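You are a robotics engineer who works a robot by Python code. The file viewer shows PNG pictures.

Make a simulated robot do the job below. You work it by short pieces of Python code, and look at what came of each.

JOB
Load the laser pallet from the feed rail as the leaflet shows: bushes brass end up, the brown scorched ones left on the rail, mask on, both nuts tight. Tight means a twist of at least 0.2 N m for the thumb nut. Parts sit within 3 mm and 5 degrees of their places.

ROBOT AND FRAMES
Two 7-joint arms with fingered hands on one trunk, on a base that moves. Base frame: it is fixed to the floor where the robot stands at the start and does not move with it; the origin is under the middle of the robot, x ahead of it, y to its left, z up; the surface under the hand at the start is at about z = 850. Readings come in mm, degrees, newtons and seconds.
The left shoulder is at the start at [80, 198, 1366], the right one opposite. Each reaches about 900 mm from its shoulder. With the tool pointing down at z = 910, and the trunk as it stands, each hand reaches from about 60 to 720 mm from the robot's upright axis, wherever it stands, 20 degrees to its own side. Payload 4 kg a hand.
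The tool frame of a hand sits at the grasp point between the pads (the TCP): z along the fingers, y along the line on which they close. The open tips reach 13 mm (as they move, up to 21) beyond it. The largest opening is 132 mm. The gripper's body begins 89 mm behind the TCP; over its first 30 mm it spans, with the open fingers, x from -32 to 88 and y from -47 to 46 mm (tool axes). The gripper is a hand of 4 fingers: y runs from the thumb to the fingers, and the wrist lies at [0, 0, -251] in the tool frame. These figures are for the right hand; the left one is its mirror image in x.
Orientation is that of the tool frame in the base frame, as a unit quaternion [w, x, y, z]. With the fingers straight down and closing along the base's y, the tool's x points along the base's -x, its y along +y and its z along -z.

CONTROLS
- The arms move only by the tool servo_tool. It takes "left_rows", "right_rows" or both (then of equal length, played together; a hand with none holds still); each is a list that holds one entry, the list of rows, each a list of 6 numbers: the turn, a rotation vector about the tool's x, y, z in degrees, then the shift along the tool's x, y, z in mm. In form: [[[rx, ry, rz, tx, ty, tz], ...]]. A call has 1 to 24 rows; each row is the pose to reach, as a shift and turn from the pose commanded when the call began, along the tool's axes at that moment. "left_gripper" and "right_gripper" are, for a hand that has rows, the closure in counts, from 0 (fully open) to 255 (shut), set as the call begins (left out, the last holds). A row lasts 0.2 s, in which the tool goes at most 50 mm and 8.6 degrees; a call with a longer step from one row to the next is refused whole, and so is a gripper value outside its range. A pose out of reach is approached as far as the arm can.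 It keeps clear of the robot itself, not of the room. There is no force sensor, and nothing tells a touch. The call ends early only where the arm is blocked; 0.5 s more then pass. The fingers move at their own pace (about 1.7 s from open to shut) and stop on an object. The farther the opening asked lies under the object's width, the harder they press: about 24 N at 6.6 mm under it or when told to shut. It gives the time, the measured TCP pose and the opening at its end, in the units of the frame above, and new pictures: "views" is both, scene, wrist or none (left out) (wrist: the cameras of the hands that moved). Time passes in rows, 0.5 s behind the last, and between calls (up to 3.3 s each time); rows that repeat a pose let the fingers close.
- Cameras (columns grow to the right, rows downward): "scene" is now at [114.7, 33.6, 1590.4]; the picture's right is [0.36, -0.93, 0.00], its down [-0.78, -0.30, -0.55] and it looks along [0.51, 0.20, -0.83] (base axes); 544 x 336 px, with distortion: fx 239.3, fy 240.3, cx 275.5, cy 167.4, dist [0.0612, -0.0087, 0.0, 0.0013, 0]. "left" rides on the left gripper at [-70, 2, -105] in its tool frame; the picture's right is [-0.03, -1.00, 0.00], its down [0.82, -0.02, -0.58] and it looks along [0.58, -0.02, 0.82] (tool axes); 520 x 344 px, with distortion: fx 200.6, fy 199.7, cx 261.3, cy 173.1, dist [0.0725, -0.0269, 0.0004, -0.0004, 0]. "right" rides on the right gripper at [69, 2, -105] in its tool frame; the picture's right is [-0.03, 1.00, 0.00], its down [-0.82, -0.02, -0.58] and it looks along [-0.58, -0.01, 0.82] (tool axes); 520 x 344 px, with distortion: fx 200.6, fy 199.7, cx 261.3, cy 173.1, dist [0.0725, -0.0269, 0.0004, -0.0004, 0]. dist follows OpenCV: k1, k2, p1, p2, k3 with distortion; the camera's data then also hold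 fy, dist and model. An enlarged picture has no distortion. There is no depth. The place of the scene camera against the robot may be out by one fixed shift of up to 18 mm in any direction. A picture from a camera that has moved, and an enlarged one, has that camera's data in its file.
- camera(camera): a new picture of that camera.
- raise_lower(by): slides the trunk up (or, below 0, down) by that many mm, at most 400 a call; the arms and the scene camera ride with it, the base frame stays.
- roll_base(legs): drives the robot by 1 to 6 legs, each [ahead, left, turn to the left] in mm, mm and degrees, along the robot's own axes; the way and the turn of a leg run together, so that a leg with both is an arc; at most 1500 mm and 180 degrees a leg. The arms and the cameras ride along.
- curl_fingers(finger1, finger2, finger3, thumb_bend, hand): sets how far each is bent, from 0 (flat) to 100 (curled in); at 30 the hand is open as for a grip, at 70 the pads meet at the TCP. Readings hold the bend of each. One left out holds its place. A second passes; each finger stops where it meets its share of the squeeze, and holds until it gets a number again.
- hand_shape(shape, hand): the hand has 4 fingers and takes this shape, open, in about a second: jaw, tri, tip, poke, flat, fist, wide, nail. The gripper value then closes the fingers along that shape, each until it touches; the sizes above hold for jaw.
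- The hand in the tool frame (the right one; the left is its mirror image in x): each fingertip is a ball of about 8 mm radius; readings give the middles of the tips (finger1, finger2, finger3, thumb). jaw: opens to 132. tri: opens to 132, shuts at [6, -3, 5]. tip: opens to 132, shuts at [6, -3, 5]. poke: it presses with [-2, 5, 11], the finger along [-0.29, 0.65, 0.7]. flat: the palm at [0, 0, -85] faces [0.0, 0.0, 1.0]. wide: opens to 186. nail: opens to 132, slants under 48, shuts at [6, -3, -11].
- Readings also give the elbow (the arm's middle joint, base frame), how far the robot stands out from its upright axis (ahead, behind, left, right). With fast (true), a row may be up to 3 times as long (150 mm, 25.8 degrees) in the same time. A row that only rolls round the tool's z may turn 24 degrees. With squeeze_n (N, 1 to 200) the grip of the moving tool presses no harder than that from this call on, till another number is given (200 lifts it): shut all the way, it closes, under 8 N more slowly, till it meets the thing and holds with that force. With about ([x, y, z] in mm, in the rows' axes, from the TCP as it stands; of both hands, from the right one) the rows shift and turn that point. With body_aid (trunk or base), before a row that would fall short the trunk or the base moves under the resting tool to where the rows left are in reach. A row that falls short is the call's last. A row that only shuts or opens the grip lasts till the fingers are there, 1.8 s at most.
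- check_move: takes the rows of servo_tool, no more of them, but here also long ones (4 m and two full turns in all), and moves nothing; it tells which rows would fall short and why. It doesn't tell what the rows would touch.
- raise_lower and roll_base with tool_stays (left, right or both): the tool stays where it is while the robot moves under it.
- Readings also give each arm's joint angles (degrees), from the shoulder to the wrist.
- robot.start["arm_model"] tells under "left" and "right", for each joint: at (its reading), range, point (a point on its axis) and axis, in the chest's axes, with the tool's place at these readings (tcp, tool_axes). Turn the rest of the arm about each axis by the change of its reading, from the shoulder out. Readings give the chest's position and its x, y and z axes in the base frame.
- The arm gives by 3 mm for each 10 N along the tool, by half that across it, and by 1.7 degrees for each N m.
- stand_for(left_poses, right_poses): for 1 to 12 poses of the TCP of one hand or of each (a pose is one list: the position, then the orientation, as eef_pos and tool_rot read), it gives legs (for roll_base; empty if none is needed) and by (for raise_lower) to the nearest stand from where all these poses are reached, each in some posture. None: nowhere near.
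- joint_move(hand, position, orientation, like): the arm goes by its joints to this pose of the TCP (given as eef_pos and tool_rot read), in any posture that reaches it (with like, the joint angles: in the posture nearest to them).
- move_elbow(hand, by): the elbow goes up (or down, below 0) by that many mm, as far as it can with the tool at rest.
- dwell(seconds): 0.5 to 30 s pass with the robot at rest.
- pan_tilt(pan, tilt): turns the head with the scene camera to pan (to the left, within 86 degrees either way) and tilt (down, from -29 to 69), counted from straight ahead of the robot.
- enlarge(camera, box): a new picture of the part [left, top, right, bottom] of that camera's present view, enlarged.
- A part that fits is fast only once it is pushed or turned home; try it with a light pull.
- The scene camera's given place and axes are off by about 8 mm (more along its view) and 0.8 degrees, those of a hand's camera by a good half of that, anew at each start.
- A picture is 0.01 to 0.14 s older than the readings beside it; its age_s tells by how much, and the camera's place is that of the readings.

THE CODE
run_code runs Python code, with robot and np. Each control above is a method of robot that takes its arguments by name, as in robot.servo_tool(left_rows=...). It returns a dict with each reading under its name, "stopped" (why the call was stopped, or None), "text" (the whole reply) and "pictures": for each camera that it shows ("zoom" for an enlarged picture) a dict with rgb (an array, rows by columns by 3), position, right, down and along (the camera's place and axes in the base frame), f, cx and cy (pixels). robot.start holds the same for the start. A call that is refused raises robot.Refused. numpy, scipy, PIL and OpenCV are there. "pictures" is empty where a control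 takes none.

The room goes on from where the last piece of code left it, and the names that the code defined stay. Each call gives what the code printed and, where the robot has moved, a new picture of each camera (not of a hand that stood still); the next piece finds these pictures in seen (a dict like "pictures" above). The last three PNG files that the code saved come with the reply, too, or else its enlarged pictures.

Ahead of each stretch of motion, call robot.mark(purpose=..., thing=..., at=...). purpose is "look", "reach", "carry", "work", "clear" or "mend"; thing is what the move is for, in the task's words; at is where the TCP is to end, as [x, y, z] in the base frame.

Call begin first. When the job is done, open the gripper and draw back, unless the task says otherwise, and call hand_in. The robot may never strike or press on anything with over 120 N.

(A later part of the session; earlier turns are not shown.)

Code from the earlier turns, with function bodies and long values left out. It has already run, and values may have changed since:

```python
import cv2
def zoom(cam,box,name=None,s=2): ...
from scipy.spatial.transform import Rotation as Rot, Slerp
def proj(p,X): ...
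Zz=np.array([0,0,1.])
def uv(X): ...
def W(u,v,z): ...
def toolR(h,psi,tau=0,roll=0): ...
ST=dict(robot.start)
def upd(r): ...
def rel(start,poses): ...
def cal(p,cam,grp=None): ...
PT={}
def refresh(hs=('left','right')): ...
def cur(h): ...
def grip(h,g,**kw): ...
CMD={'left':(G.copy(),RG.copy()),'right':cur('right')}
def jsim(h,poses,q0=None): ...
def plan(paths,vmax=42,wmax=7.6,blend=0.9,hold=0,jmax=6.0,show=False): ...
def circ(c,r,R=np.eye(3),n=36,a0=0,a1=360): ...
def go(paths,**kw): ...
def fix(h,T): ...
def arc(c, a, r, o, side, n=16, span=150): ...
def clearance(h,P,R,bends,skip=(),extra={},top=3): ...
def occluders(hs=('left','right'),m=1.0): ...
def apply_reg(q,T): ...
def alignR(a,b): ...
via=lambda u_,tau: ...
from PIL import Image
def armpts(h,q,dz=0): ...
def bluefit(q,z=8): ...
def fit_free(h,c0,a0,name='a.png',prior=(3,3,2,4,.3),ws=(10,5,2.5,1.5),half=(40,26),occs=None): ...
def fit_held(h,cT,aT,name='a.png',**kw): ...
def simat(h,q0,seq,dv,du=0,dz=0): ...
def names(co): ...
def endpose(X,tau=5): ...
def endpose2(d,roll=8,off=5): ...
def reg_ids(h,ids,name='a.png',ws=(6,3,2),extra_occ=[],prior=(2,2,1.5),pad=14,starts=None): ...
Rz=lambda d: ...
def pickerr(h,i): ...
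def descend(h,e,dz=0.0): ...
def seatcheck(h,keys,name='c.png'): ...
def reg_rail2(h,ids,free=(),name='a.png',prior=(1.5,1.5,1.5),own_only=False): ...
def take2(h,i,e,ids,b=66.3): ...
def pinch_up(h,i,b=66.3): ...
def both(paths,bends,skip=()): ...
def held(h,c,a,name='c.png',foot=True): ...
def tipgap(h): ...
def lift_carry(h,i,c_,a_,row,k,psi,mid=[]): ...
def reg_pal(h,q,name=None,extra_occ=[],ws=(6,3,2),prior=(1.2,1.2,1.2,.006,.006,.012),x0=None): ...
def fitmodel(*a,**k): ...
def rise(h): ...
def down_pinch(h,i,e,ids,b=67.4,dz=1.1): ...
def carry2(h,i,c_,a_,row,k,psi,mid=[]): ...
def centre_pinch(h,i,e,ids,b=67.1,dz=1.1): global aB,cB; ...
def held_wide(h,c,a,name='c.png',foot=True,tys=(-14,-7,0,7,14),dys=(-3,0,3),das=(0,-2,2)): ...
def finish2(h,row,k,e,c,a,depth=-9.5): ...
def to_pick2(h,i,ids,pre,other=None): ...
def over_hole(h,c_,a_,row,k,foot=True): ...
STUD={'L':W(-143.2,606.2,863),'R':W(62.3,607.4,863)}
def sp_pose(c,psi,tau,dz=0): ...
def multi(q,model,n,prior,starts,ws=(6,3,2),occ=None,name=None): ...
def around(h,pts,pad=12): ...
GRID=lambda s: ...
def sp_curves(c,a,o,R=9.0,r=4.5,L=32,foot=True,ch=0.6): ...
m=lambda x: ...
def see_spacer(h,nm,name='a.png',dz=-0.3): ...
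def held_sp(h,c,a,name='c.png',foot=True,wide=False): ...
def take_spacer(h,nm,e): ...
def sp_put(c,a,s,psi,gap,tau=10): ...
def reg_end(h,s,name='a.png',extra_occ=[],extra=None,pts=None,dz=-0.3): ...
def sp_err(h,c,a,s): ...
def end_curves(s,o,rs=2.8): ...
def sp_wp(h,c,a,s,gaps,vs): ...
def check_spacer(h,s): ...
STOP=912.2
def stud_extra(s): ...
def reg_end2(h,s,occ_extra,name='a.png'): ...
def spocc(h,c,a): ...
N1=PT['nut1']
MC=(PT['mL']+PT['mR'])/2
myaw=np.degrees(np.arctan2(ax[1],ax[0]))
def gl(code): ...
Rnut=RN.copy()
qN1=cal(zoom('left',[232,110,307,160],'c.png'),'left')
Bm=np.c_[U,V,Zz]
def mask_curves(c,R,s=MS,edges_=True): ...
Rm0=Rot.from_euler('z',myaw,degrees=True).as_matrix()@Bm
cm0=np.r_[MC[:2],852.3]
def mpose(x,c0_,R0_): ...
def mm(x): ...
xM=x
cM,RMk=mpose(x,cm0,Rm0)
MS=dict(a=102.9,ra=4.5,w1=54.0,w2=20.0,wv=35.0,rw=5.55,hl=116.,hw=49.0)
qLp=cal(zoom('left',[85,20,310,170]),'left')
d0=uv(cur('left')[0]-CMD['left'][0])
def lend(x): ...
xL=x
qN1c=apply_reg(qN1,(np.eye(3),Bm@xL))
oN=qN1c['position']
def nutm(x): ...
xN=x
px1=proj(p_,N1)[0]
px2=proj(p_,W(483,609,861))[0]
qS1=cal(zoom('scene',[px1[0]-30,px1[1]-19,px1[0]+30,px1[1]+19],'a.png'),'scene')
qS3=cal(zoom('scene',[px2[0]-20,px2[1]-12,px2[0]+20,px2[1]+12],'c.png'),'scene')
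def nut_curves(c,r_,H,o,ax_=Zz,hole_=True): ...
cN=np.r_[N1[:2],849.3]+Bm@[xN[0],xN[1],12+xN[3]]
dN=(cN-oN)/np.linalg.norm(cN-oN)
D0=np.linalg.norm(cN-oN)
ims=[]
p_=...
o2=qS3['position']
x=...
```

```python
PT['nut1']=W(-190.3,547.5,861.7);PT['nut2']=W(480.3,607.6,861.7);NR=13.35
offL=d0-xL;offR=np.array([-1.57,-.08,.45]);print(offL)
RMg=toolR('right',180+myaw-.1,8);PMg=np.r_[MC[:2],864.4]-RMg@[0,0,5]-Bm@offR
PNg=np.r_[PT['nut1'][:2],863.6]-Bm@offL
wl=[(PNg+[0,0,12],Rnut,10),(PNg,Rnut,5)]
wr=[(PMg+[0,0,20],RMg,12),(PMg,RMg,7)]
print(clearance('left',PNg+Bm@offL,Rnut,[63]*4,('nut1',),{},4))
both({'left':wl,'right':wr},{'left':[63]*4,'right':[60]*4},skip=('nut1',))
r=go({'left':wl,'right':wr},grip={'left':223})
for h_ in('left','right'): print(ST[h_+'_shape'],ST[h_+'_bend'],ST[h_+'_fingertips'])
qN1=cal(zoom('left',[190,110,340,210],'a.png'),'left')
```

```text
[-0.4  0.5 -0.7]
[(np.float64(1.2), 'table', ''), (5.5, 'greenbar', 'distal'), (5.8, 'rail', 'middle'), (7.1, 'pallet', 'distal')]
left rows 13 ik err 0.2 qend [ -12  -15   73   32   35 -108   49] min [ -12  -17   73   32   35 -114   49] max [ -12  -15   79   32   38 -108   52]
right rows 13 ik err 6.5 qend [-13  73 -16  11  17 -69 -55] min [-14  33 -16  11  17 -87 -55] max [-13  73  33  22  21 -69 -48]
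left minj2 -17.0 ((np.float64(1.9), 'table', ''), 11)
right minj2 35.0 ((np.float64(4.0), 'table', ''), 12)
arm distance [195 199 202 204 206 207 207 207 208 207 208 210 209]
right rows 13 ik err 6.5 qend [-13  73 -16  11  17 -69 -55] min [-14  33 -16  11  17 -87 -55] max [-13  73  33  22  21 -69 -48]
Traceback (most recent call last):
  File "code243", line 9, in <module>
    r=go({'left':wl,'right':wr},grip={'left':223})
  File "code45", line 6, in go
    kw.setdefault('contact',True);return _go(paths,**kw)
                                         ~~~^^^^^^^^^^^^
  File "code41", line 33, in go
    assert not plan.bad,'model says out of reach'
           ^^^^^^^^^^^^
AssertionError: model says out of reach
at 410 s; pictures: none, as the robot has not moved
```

```python
for tau_ in(10,11,12,13,14):
    RMg=toolR('right',180+myaw-.1,tau_);PMg=np.r_[MC[:2],861.7+18*np.sin(np.radians(tau_))]-RMg@[0,0,5]-Bm@offR
    qs_,es_=jsim('right',plan({'right':[(PMg+[0,0,20],RMg,12),(PMg,RMg,7)]})['right']);print(tau_,qs_[-1].round(),es_.max().round(1))
    cm_=robot.check_move(right_rows=[rel(CMD['right'],[(PMg+[0,0,20],RMg),(PMg,RMg)])]);print(cm_['text'][:300])
print(robot.start['arm_model']['right']['joints'][1] if 'joints' in robot.start['arm_model']['right'] else robot.start['arm_model']['right'].keys())
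```

```text
10 [-14.  58.   2.  14.  18. -76. -53.] 0.1
every row is in reach
right fingertips at the last pose, as now bent (base frame): [[702.0, 228.0, 863.0], [737.0, 236.0, 869.0], [748.0, 187.0, 869.0], [713.0, 180.0, 862.0]]
11 [-14.  53.   8.  14.  18. -76. -52.] 0.0
every row is in reach
right fingertips at the last pose, as now bent (base frame): [[703.0, 228.0, 863.0], [737.0, 236.0, 869.0], [748.0, 187.0, 869.0], [714.0, 180.0, 862.0]]
12 [-14.  49.  13.  15.  18. -77. -52.] 0.2
every row is in reach
right fingertips at the last pose, as now bent (base frame): [[703.0, 228.0, 863.0], [737.0, 236.0, 870.0], [748.0, 187.0, 870.0], [714.0, 180.0, 862.0]]
13 [-14.  46.  16.  16.  18. -77. -52.] 0.1
every row is in reach
right fingertips at the last pose, as now bent (base frame): [[703.0, 228.0, 863.0], [737.0, 236.0, 871.0], [748.0, 187.0, 871.0], [714.0, 180.0, 862.0]]
14 [-14.  43.  19.  17.  18. -77. -51.] 0.2
every row is in reach
right fingertips at the last pose, as now bent (base frame): [[703.0, 228.0, 863.0], [737.0, 236.0, 871.0], [748.0, 187.0, 871.0], [714.0, 180.0, 862.0]]
dict_keys(['at', 'range', 'point', 'axis', 'slides', 'tcp', 'tool_axes'])
at 410 s; pictures: scene
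```

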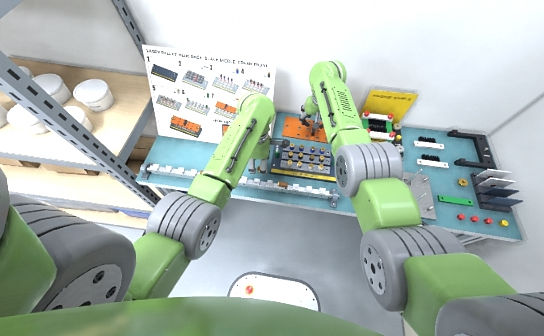

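```python
tauM=13
RMg=toolR('right',180+myaw-.1,tauM);PMg=np.r_[MC[:2],861.7+18*np.sin(np.radians(tauM))]-RMg@[0,0,5]-Bm@offR
wr=[(PMg+[0,0,18],RMg,12),(PMg,RMg,6)]
r=go({'left':wl,'right':wr},grip={'left':223})
for h_ in('left','right'): print(ST[h_+'_shape'],ST[h_+'_bend'],ST[h_+'_fingertips'])
print(ST['trunk travel left (down, up)'])
qN1=cal(zoom('left',[190,110,340,210],'a.png'),'left')
qMr=cal(zoom('right',[40,10,480,230],'b.png'),'right')
```

```text
t=412.3 stopped=None
 left uv=[-189.   546.7  863.8] gap=22.4 q=[-12, -16, 73, 32, 34, -108, 48]
 right uv=[-23.8 753.7 873.1] gap=32.8 q=[-14, 47, 14, 16, 18, -77, -52]
   err left [ 0.85 -0.3  -0.53] [ 0.26 -0.31 -0.01] rows 7
   err right [-1.35  0.6   2.96] [ 0.05 -0.03 -0.07] rows 7
wide [63.0, 63.0, 63.0, 63.0] [[-18.3, 19.4, 5.7], [17.8, 20.6, 5.1], [17.7, -19.1, 5.7], [-19.8, -20.4, 6.3]]
tip [60.0, 60.0, 60.0, 60.0] [[18.4, 24.8, 4.9], [-18.4, 25.4, 4.8], [-17.1, -24.4, 4.6], [17.6, -23.7, 5.2]]
[-790.0, 50.0]
at 412 s; pictures: scene, right, left, a.png, b.png
```

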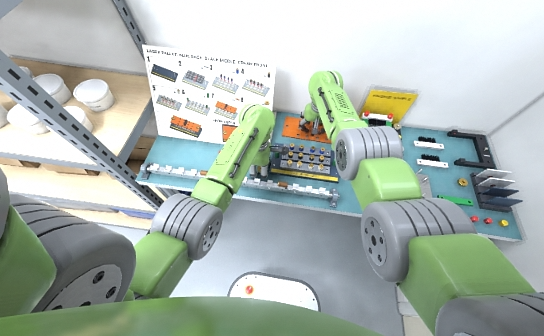

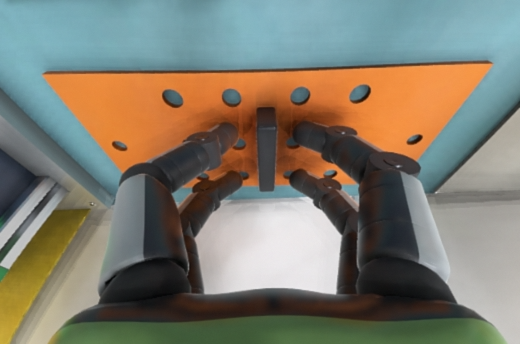

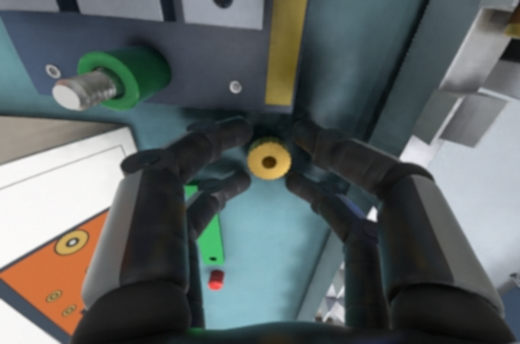

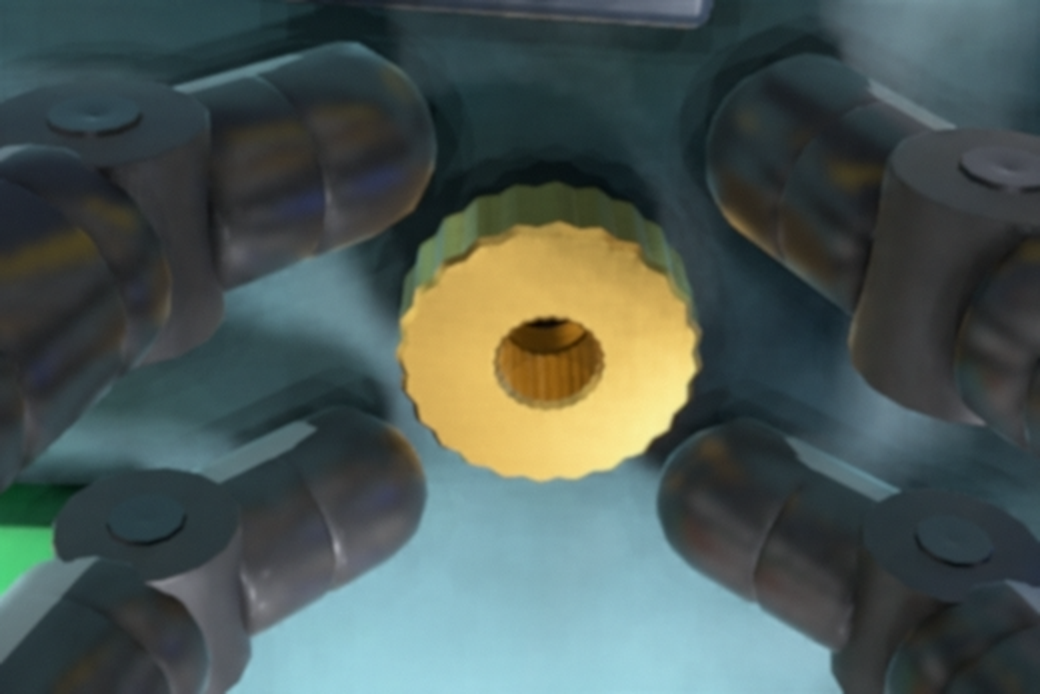

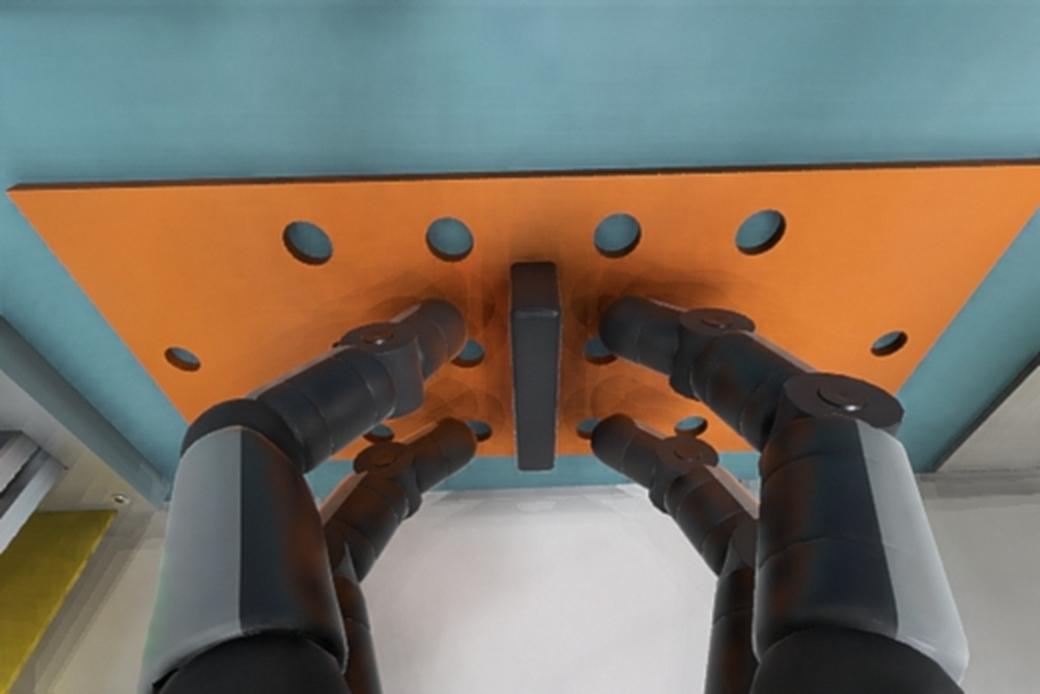

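```python
def fit_mask(h,c0_,R0_,name='a.png',starts=None,prior=(4,4,3,1.5,1.5,1.5),box=[20,10,500,230],ws=(8,4,2),occx=[]):
    refresh([h]);q=cal(zoom(h,box),h)
    occ=occluders([h])+[(c0_+R0_@[0,-24,z_],c0_+R0_@[0,24,z_],7) for z_ in(5,15)]+occx
    x=multi(q,lambda x:mask_curves(*mpose(x,c0_,R0_),MS),6,prior,starts or [np.array([a_,b_,0]) for a_ in(-1.5,0,1.5) for b_ in(-1.5,0,1.5)],ws=ws,occ=occ,name=name)
    c,R=mpose(x,c0_,R0_);P,Rt=cur(h);return (Rt.T@(c-P),Rt.T@R),(c,R)
mT,(cM,RMk)=fit_mask('right',cm0,Rm0)
tipsM=[(mT[1].T@(np.array([x_,0,5.])-mT[0])) for x_ in(18,-18)];print('pinch lines in mask frame',np.round(tipsM,1))
def fit_nut(h,c0_,ax0=Zz,name='b.png',prior=(3,3,3,1,1),starts=None,occx=[],ws=(12,7,4),pad=8):
    refresh([h]);q=around(h,[c0_+Bm@[a_,b_,0] for a_ in(-14,14) for b_ in(-14,14)],pad);o=q['position'];occ=occluders([h],0)+occx
    def md(x):
        a_=Rot.from_rotvec(Bm@np.radians([x[3],x[4],0])).as_matrix()@ax0;return nut_curves(c0_+Bm@x[:3],NR,7.95,o,a_,False)
    x=multi(q,md,5,prior,starts or [np.array([a_,b_,0]) for a_ in(-1,0,1) for b_ in(-1,0,1)],ws=ws,occ=occ,name=name)
    c=c0_+Bm@x[:3];a_=Rot.from_rotvec(Bm@np.radians([x[3],x[4],0])).as_matrix()@ax0;P,Rt=cur(h)
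    with np.printoptions(precision=2): print('nut top in tool',Rt.T@(c-P),'axis',Rt.T@a_,'world',uv(c))
    return Rt.T@(c-P),Rt.T@a_
nT=fit_nut('left',PT['nut1'],prior=(3,3,3,.2,.2))
```

```text
fit [-0.27 -0.42  1.12  0.18 -0.02 -0.23] (0.08, 250) [441, 436, 434, 434, 432]
pinch lines in mask frame [[  0.5 -16.4  10.8]
 [  0.5  18.7  18.9]]
fit [ 0.85  0.02 -0.23 -0.05  0.11] (0.63, 73) [70, 70, 69, 69, 67]
nut top in tool [0.39 0.82 2.34] axis [-0.01  0.01 -1.  ] world [-189.45  547.52  861.47]
at 412 s; pictures: a.png, b.png
```

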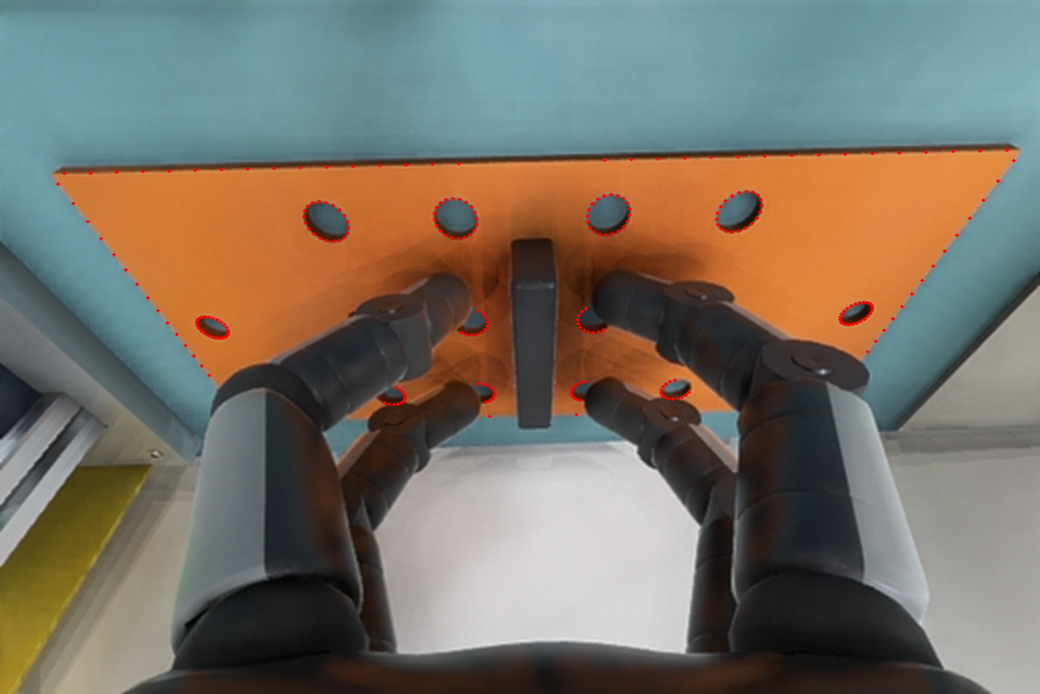

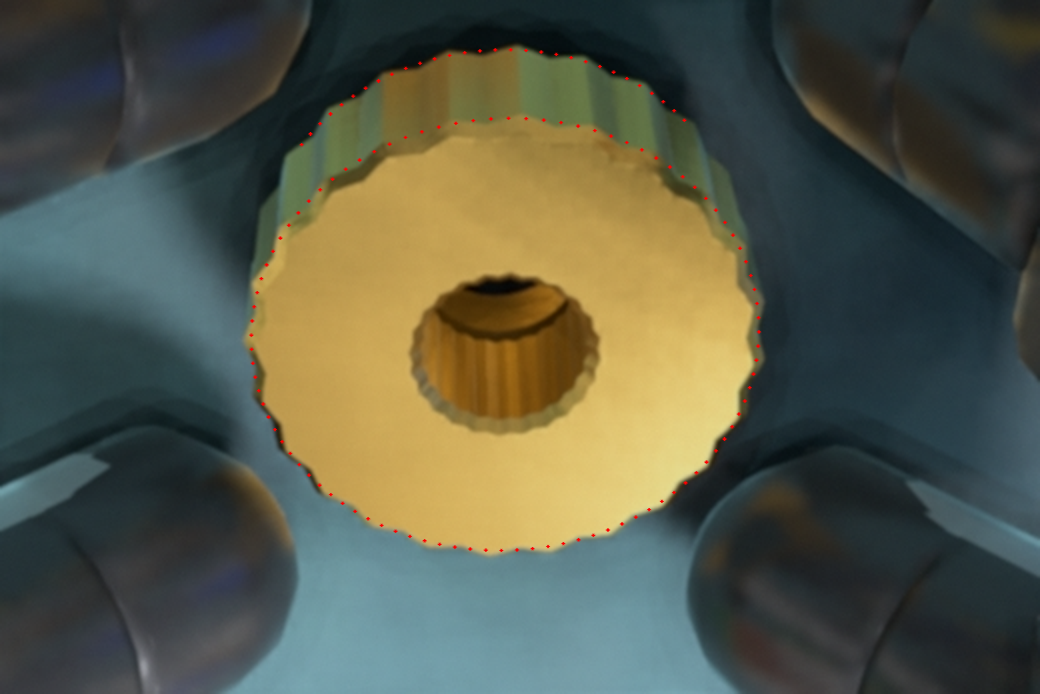

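```python
def rows_to(h,poses): return [rel(CMD[h],poses)]
tg=(CMD['right'][0]+Bm@[-.3,-.8,-1.8],CMD['right'][1])
r=upd(robot.servo_tool(left_rows=[[[0]*6]*2],right_rows=rows_to('right',[tg,tg]),left_gripper=255));CMD['right']=tg
print(r['stopped'],ST['left_bend'],ST['left_fingertips'],ST['left_finger_gap'])
grip('right',255)
print(ST['left_bend'],ST['left_fingertips'],ST['left_finger_gap'])
mT,(cM,RMk)=fit_mask('right',cm0,Rm0)
print('pinch lines in mask frame',np.round([(mT[1].T@(np.array([x_,0,5.])-mT[0])) for x_ in(18,-18)],1))
nT=fit_nut('left',PT['nut1'],prior=(3,3,3,1,1))
```

```text
None [69.0, 69.0, 69.0, 70.0] [[-17.9, 10.0, 4.9], [18.2, 10.4, 4.8], [16.9, -8.3, 4.9], [-18.4, -7.5, 5.8]] 0.0
grip right None 20.1 [63.0, 64.0, 65.0, 63.0] [[18.6, 19.7, 5.0], [-17.9, 17.3, 6.0], [-18.0, -16.9, 6.3], [18.0, -19.0, 5.1]] [-24.2 755.6 873.2]
[72.0, 72.0, 72.0, 70.0] [[-19.0, 4.2, 3.3], [18.0, 2.7, 2.9], [17.7, -2.6, 4.3], [-19.2, -2.0, 3.9]] 0.0
fit [-0.2   1.28  1.21  0.3   0.02 -0.27] (0.08, 212) [371, 367, 365, 361, 360]
pinch lines in mask frame [[ -0.1 -16.2  10.8]
 [ -0.1  18.9  18.8]]
fit [-0.14 -0.14  0.52 -4.87 -6.38] (0.35, 27) [30, 27, 25, 25, 23]
nut top in tool [1.32 0.7  1.15] axis [ 0.1   0.09 -0.99] world [-190.44  547.36  862.22]
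at 414 s; pictures: scene, right, left, a.png, b.png
```

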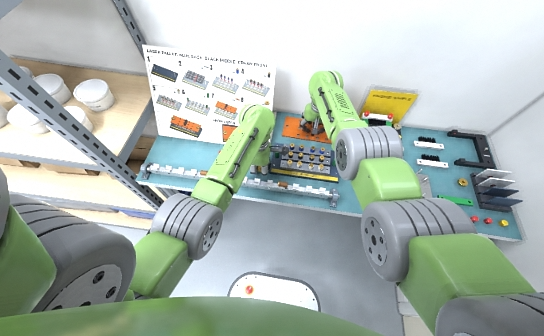

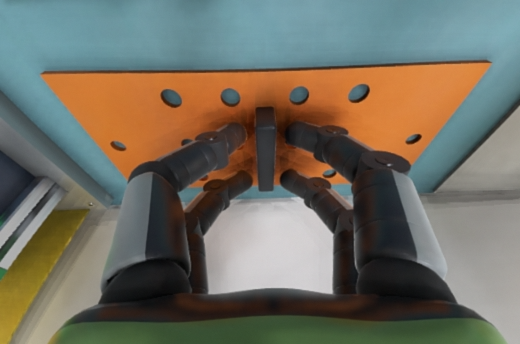

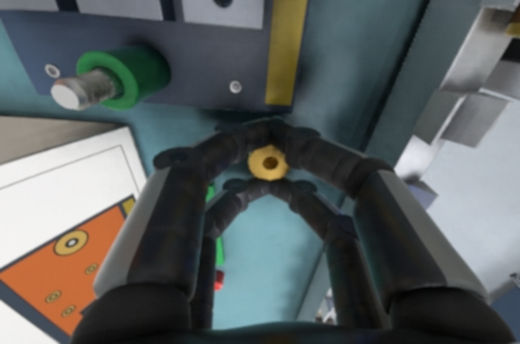

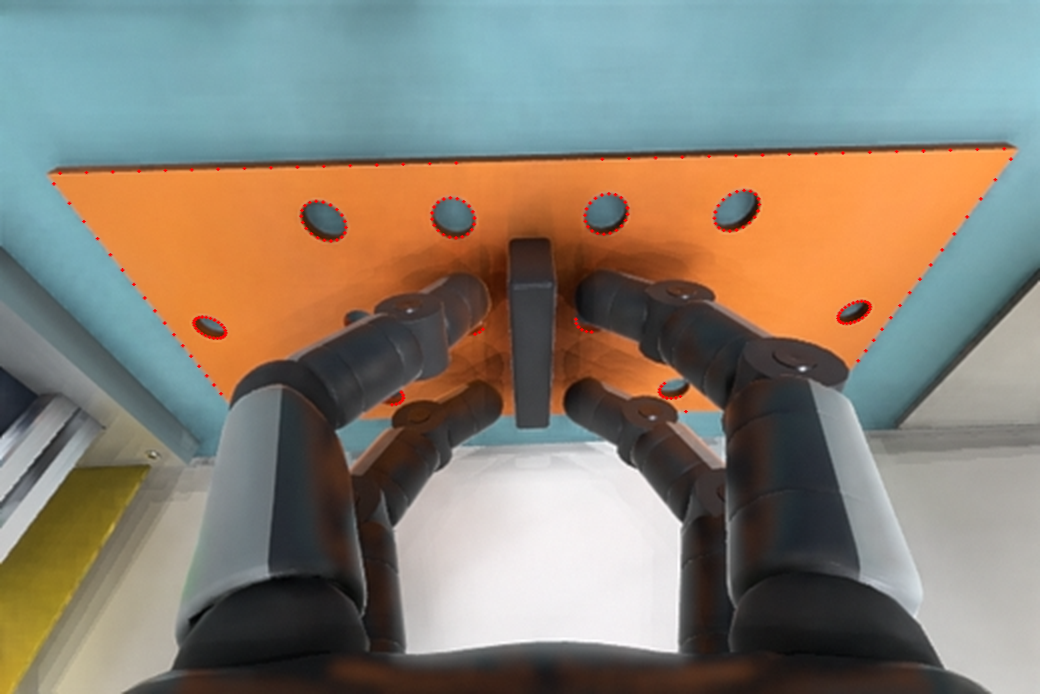

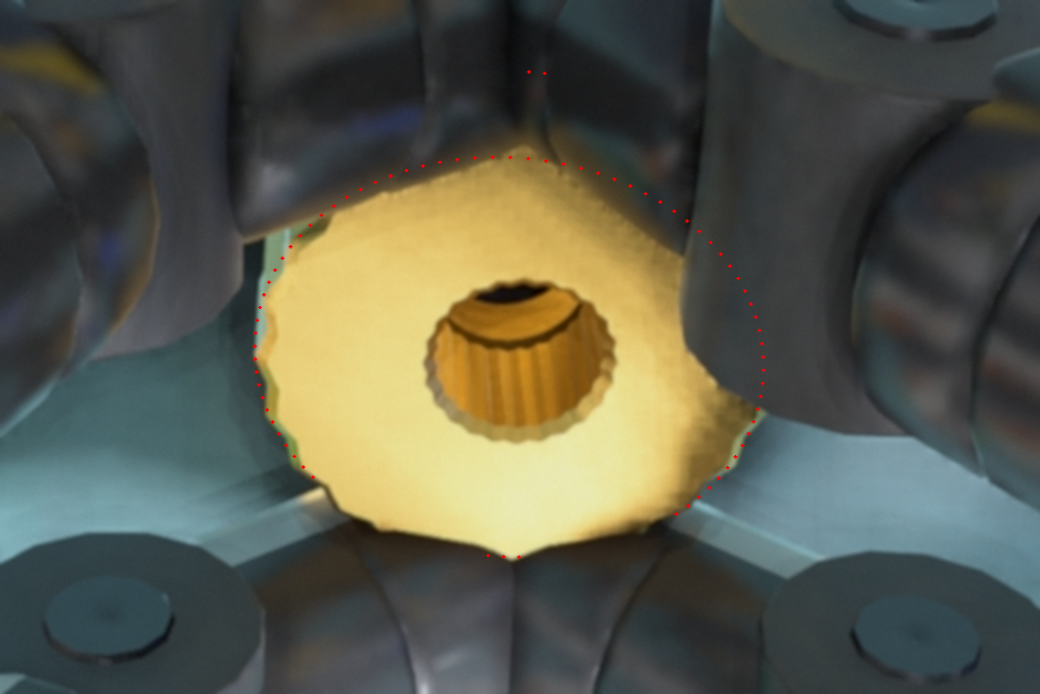

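```python
def tips_now(h):
    r_=robot.check_move(**{h+'_rows':[[[0]*6]]});T=np.array(r_[h+' fingertips at the last pose, as now bent (base frame)']);P,R=cur(h);return np.round((T-P)@R,1)
refresh();print(tips_now('left'));print(tips_now('right'))
zoom('right',[195,90,335,200],'a.png');zoom('left',[190,95,350,215],'b.png')
p_=cal(robot.camera(camera='scene')['pictures']['scene'],'scene');px1=proj(p_,N1)[0]
zoom('scene',[px1[0]-30,px1[1]-19,px1[0]+30,px1[1]+19],'c.png')
print(r['text'])
```

```text
[[-16.2   4.6   2.5]
 [ 19.5   3.6   1.3]
 [ 19.3  -2.8   2.2]
 [-17.4  -2.    2.5]]
[[ 22.2  16.7   7.4]
 [-13.9  14.9   8.7]
 [-13.7 -17.9   8.5]
 [ 21.6 -21.4   7.4]]
time_s: 413.2
left_eef_pos: [482.6, 319.7, 864.4]
left_tool_rot: [0.002, 0.599, 0.801, 0.0]
left_finger_gap: 0.0
left_shape: wide
left_bend: [69.0, 69.0, 69.0, 70.0]
left_fingertips: [[-17.9, 10.0, 4.9], [18.2, 10.4, 4.8], [16.9, -8.3, 4.9], [-18.4, -7.5, 5.8]]
left_joint angles: [-12.1, -15.7, 73.0, 31.8, 34.5, -107.7, 48.5]
left_elbow: [174.6, 311.3, 1158.4]
right_eef_pos: [725.2, 209.6, 872.4]
right_tool_rot: [0.113, -0.111, 0.987, 0.015]
right_finger_gap: 33.7
right_shape: tip
right_bend: [60.0, 60.0, 60.0, 59.0]
right_fingertips: [[17.1, 24.3, 5.5], [-18.4, 25.4, 4.8], [-17.1, -24.4, 4.6], [18.0, -24.9, 5.0]]
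right_joint angles: [-13.9, 47.5, 14.3, 15.7, 17.9, -76.5, -51.9]
right_elbow: [414.3, 59.4, 1220.2]
left joints allow a turn about the tool's z of: [230.0, -130.0]
right joints allow a turn about the tool's z of: [220.0, -120.0]
trunk travel left (down, up): [-790.0, 50.0]
robot x, y, heading: [32.4, 88.7, 14.4]
stands out: [731.0, 275.0, 279.0, 280.0]
chest position: [35.1, 93.2, 1379.9]
chest axes: [[0.9687, 0.2481, -0.0019], [-0.2481, 0.9687, -0.0003], [0.0018, 0.0008, 1.0]]
head pan, tilt: [7.9, 60.1]
at 414 s; pictures: scene, a.png, b.png, c.png
```

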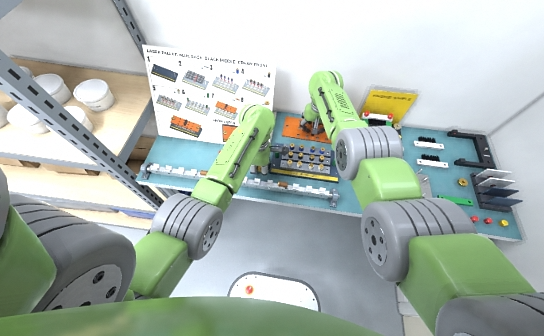

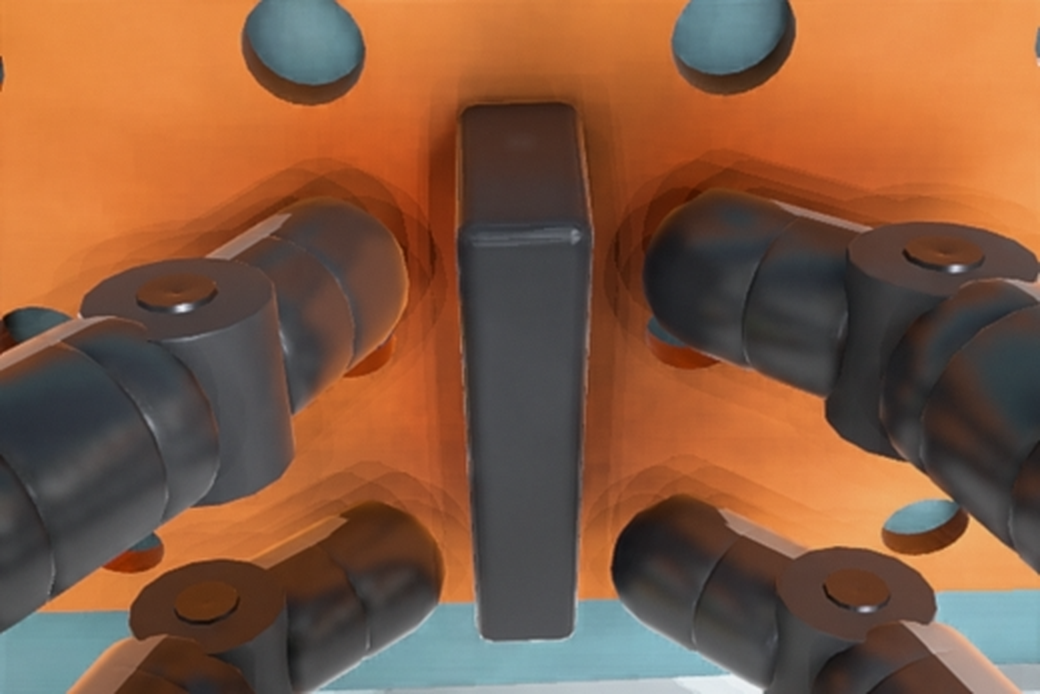

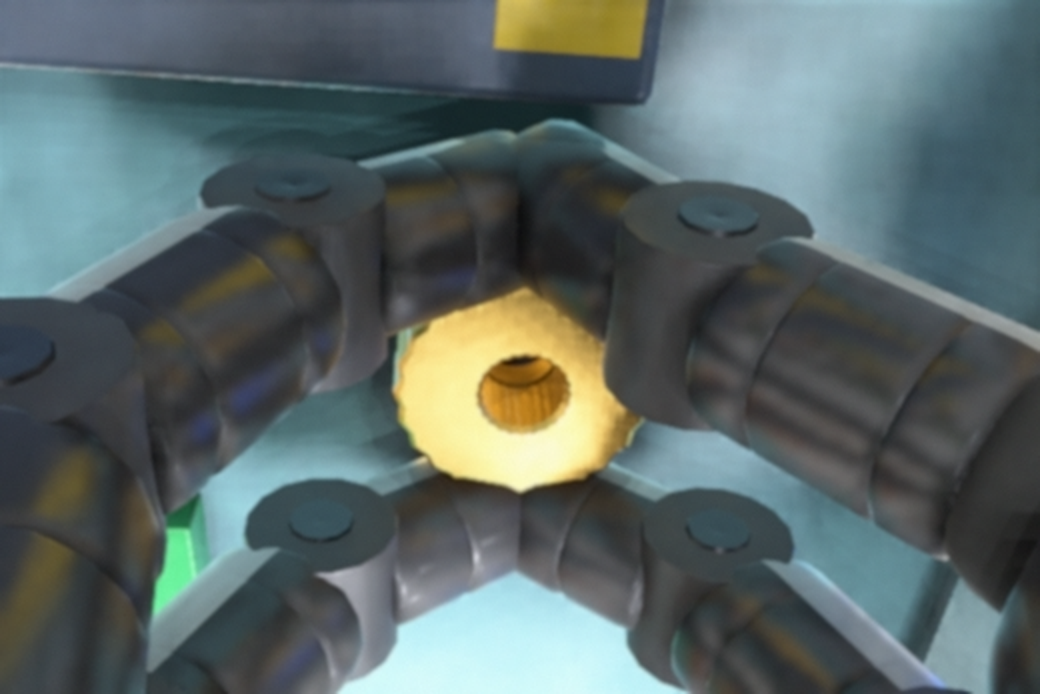

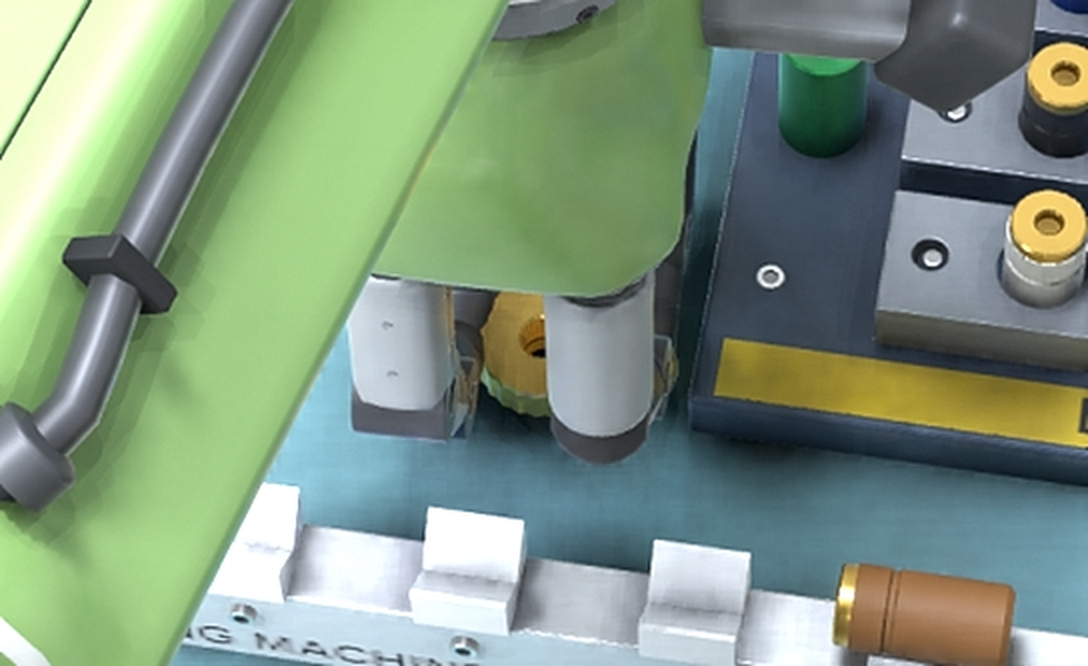

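```python
refresh();P_,R_=cur('right');print(uv(P_-CMD['right'][0]),uv(np.degrees(Rot.from_matrix(R_@CMD['right'][1].T).as_rotvec())))
p_=cal(robot.camera(camera='scene')['pictures']['scene'],'scene');pxm=proj(p_,W(-24,745,862))[0]
qs=cal(zoom('scene',[pxm[0]-24,pxm[1]-15,pxm[0]+24,pxm[1]+15],'a.png'),'scene')
def drawballs(q,Cs,name,rad=8,extra=[]):
    im=np.array(Image.fromarray(q['rgb']).resize((q['rgb'].shape[1]*2,q['rgb'].shape[0]*2),Image.LANCZOS));o=q['position'];L_=list(extra)
    for c in Cs:
        d=(c-o)/np.linalg.norm(c-o);L_.append(circ(c,rad,alignR(Zz,d),n=40))
    for p2 in proj(q,np.vstack(L_))*2+.5: cv2.circle(im,tuple(np.round(p2*16).astype(int)),20,(0,255,0),-1,cv2.LINE_AA,4)
    Image.fromarray(im).save(name)
Tt=np.array([[18,19.3,5],[-18,17.1,5],[-18,-17.1,5],[18,-19.3,5]])
# tool pose as the right camera's fit on the mask gives it
Rtrue=Rm0@mT[1].T;Ptrue=cm0-Rtrue@mT[0];print(uv(Ptrue),uv(Ptrue-CMD['right'][0]))
drawballs(qs,Ptrue+Tt@Rtrue.T,'b.png',extra=mask_curves(cm0,Rm0,MS))
qr=cal(zoom('right',[205,105,325,195]),'right');drawballs(qr,P_+Tt@R_.T,'c.png')
```

```text
[-1.5  3.3  4.9] [ 0.2  0.2 -0.1]
[-24.  754.4 872. ] [-1.3  2.1  3.6]
at 414 s; pictures: a.png, b.png, c.png
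```

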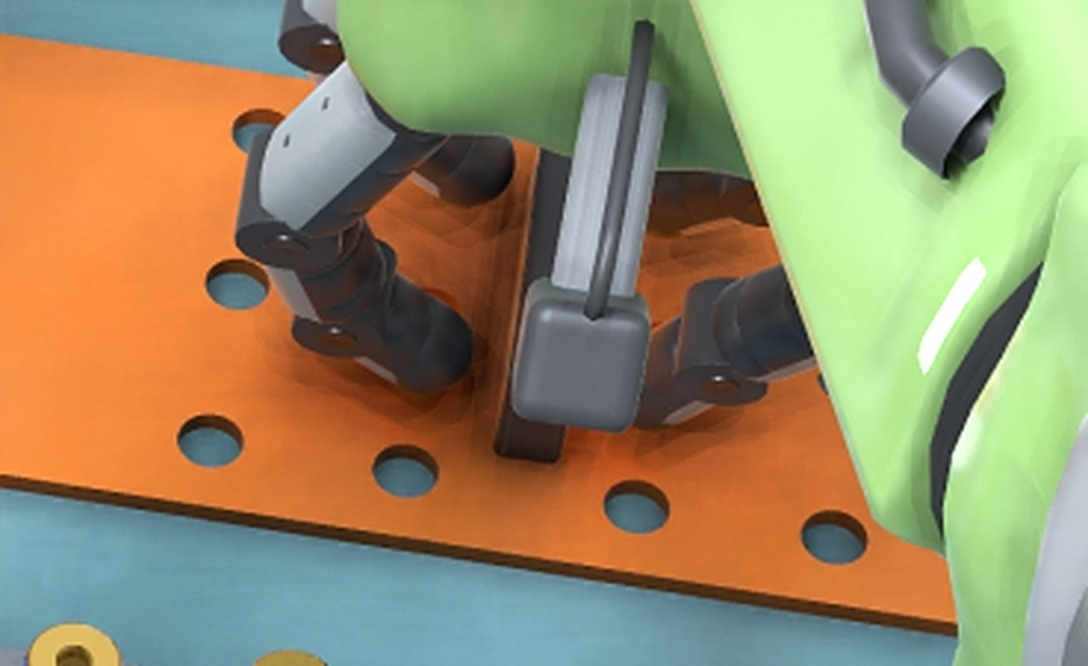

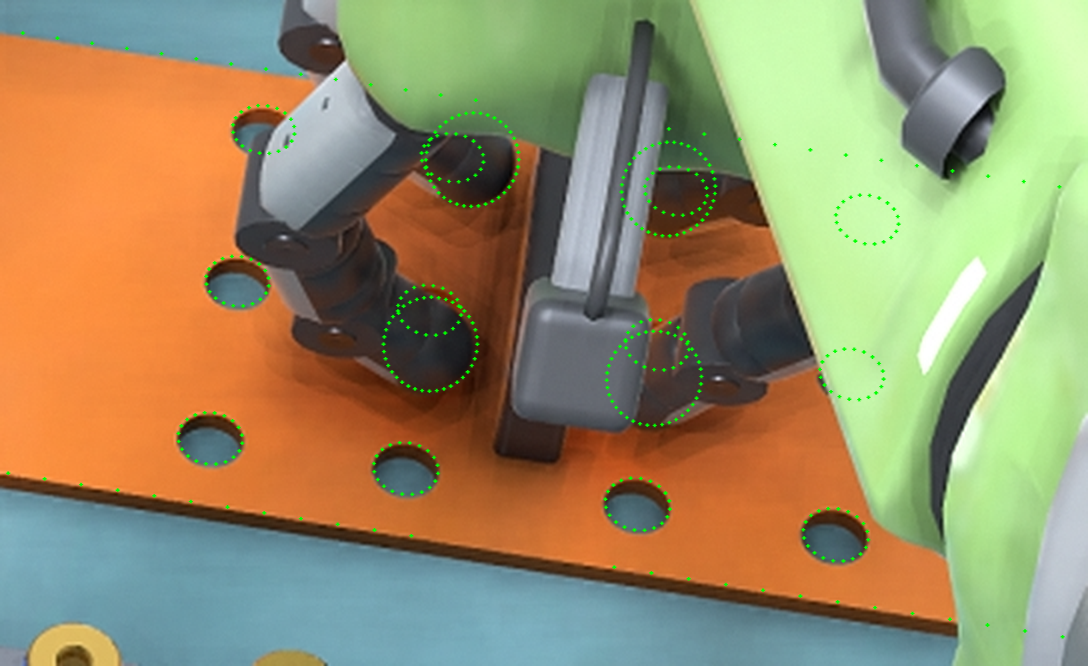

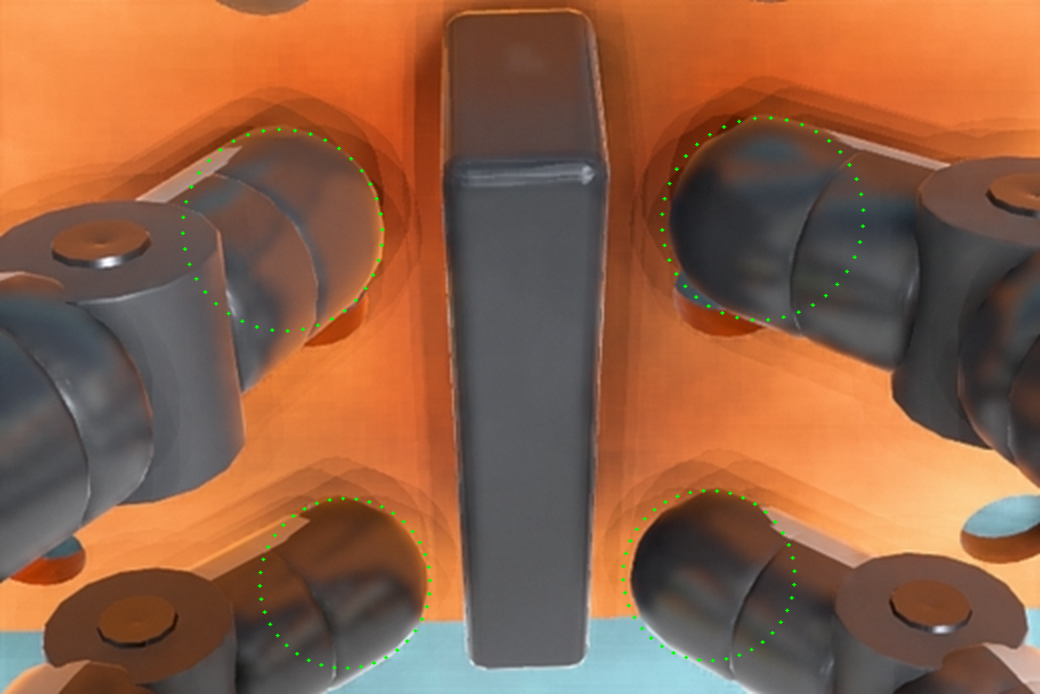

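```python
tauM=9.5;RMg=toolR('right',180+myaw-.1,tauM)
front=cm0+Rm0@[0,-19.0,12.2];PMg=front-RMg@[18,0,5]-Bm@np.array([-1.4,0,.45])
print(uv(PMg),uv(CMD['right'][0]),Rm0.T@(front+RMg@[-36,0,0]-cm0))
print(robot.check_move(right_rows=rows_to('right',[(PMg,RMg)]))['text'][:200])
robot.mark(purpose='reach',thing='mask',at=[float(x) for x in PMg])
r=go({'right':[(PMg,RMg,3)]},grip={'right':205},wmax=2)
print(ST['right_bend'],ST['right_fingertips'],ST['trunk travel left (down, up)'])
r=upd(robot.curl_fingers(hand='left',finger1=70.3,finger2=70.3,finger3=70.3,thumb_bend=70.3));print(ST['left_bend'],ST['left_fingertips'])
mT,(cM,RMk)=fit_mask('right',cm0,Rm0)
print('pinch lines in mask frame',np.round([(mT[1].T@(np.array([x_,0,5.])-mT[0])) for x_ in(18,-18)],1))
zoom('left',[190,95,350,215],'b.png')
```

```text
[-22.6 752.1 872. ] [-22.7 752.3 868.4] [ 0.1 16.5 18.1]
every row is in reach
right fingertips at the last pose, as now bent (base frame): [[702.0, 222.0, 865.0], [738.0, 228.0, 870.0], [745.0, 196.0, 870.0], [711.0, 185.0, 865.0]]
t=415.2 stopped=None
 right uv=[-23.5 754.3 873. ] gap=25.1 q=[-14, 62, -3, 14, 18, -75, -53]
   err right [-0.93  2.25  1.09] [-0.01 -0.09  0.09] rows 4
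[61.0, 62.0, 62.0, 62.0] [[17.7, 22.5, 5.9], [-17.9, 20.8, 6.0], [-17.7, -21.6, 6.7], [18.4, -22.5, 5.6]] [-790.0, 50.0]
[71.0, 70.0, 71.0, 70.0] [[-17.3, 6.1, 3.3], [17.9, 8.4, 4.8], [18.0, -6.8, 5.4], [-17.8, -7.4, 5.2]]
fit [-0.56  1.07  1.37  0.2  -0.09 -0.13] (0.09, 217) [375, 373, 369, 367, 361]
pinch lines in mask frame [[  0.9 -17.5  11.4]
 [  0.8  18.   17.2]]
at 417 s; pictures: scene, right, a.png, b.png
```

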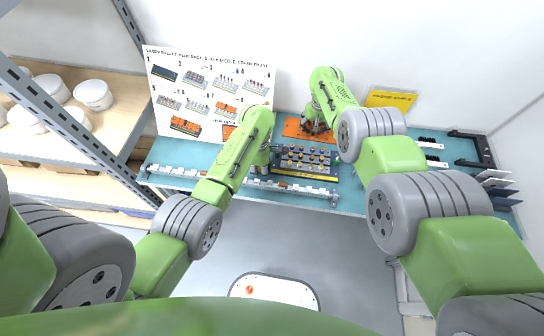

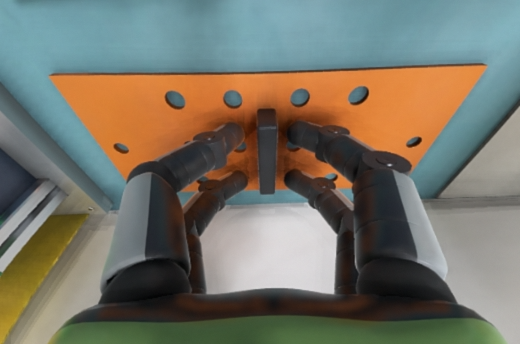

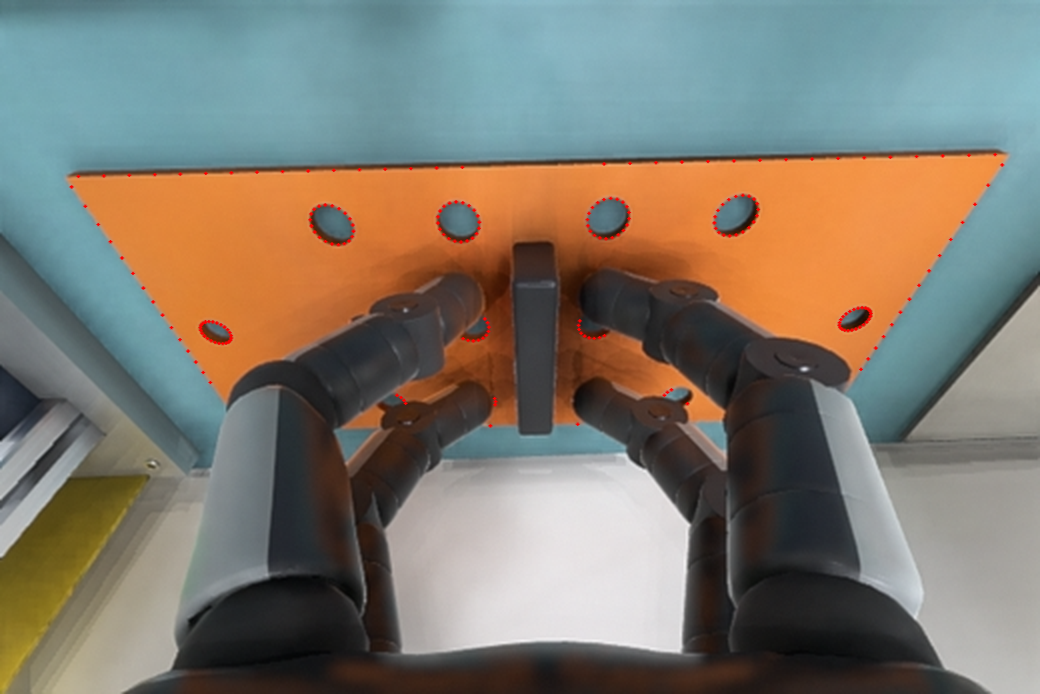

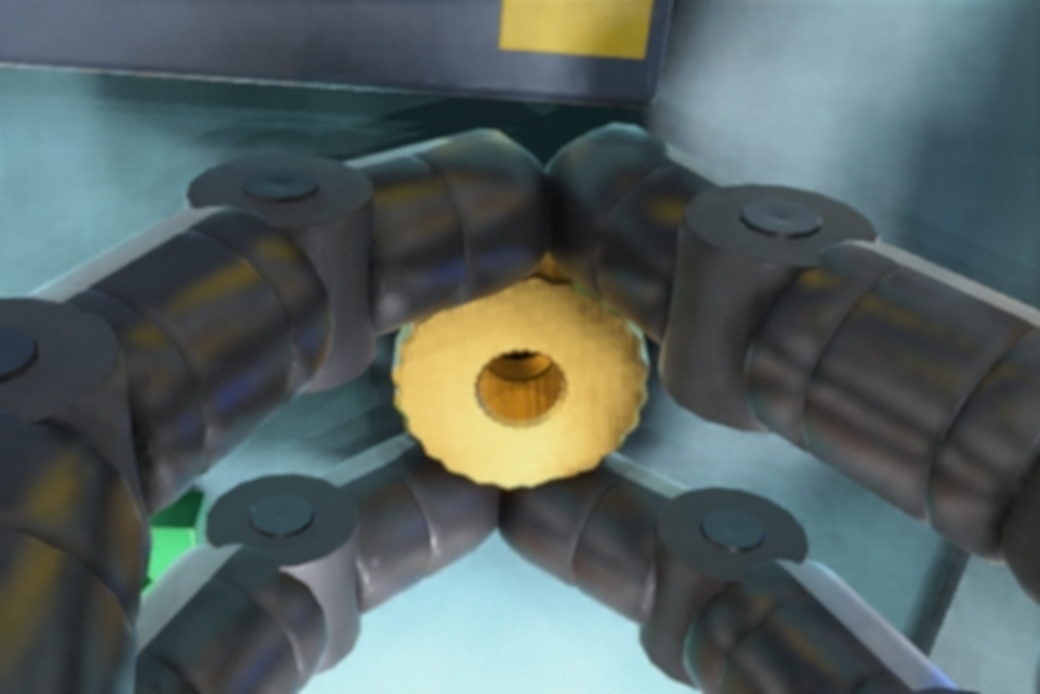

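```python
def curl4(h,b):
    r=upd(robot.curl_fingers(hand=h,finger1=b,finger2=b,finger3=b,thumb_bend=b));refresh([h]);print('curl4',h,r['stopped'],ST[h+'_bend'],ST[h+'_fingertips'])
curl4('right',70.5)
mT,(cM,RMk)=fit_mask('right',cm0,Rm0)
print('pinch lines in mask frame',np.round([(mT[1].T@(np.array([x_,0,5.])-mT[0])) for x_ in(18,-18)],1))
print(tips_now('right'))
```

```text
curl4 right None [64.0, 66.0, 68.0, 69.0] [[17.7, 16.3, 9.2], [-17.8, 13.3, 7.6], [-17.8, -10.2, 6.0], [18.8, -8.8, 4.6]]
fit [-2.04  0.86  0.97  0.16  0.   -0.58] (0.08, 210) [374, 372, 371, 369, 367]
pinch lines in mask frame [[  2.1 -17.5  14.1]
 [  1.8  18.   19.8]]
[[ 20.4  13.8  11.1]
 [-15.7  10.8   8.9]
 [-15.7 -11.7   7.7]
 [ 21.2 -10.4   6.7]]
at 418 s; pictures: scene, right, a.png
```

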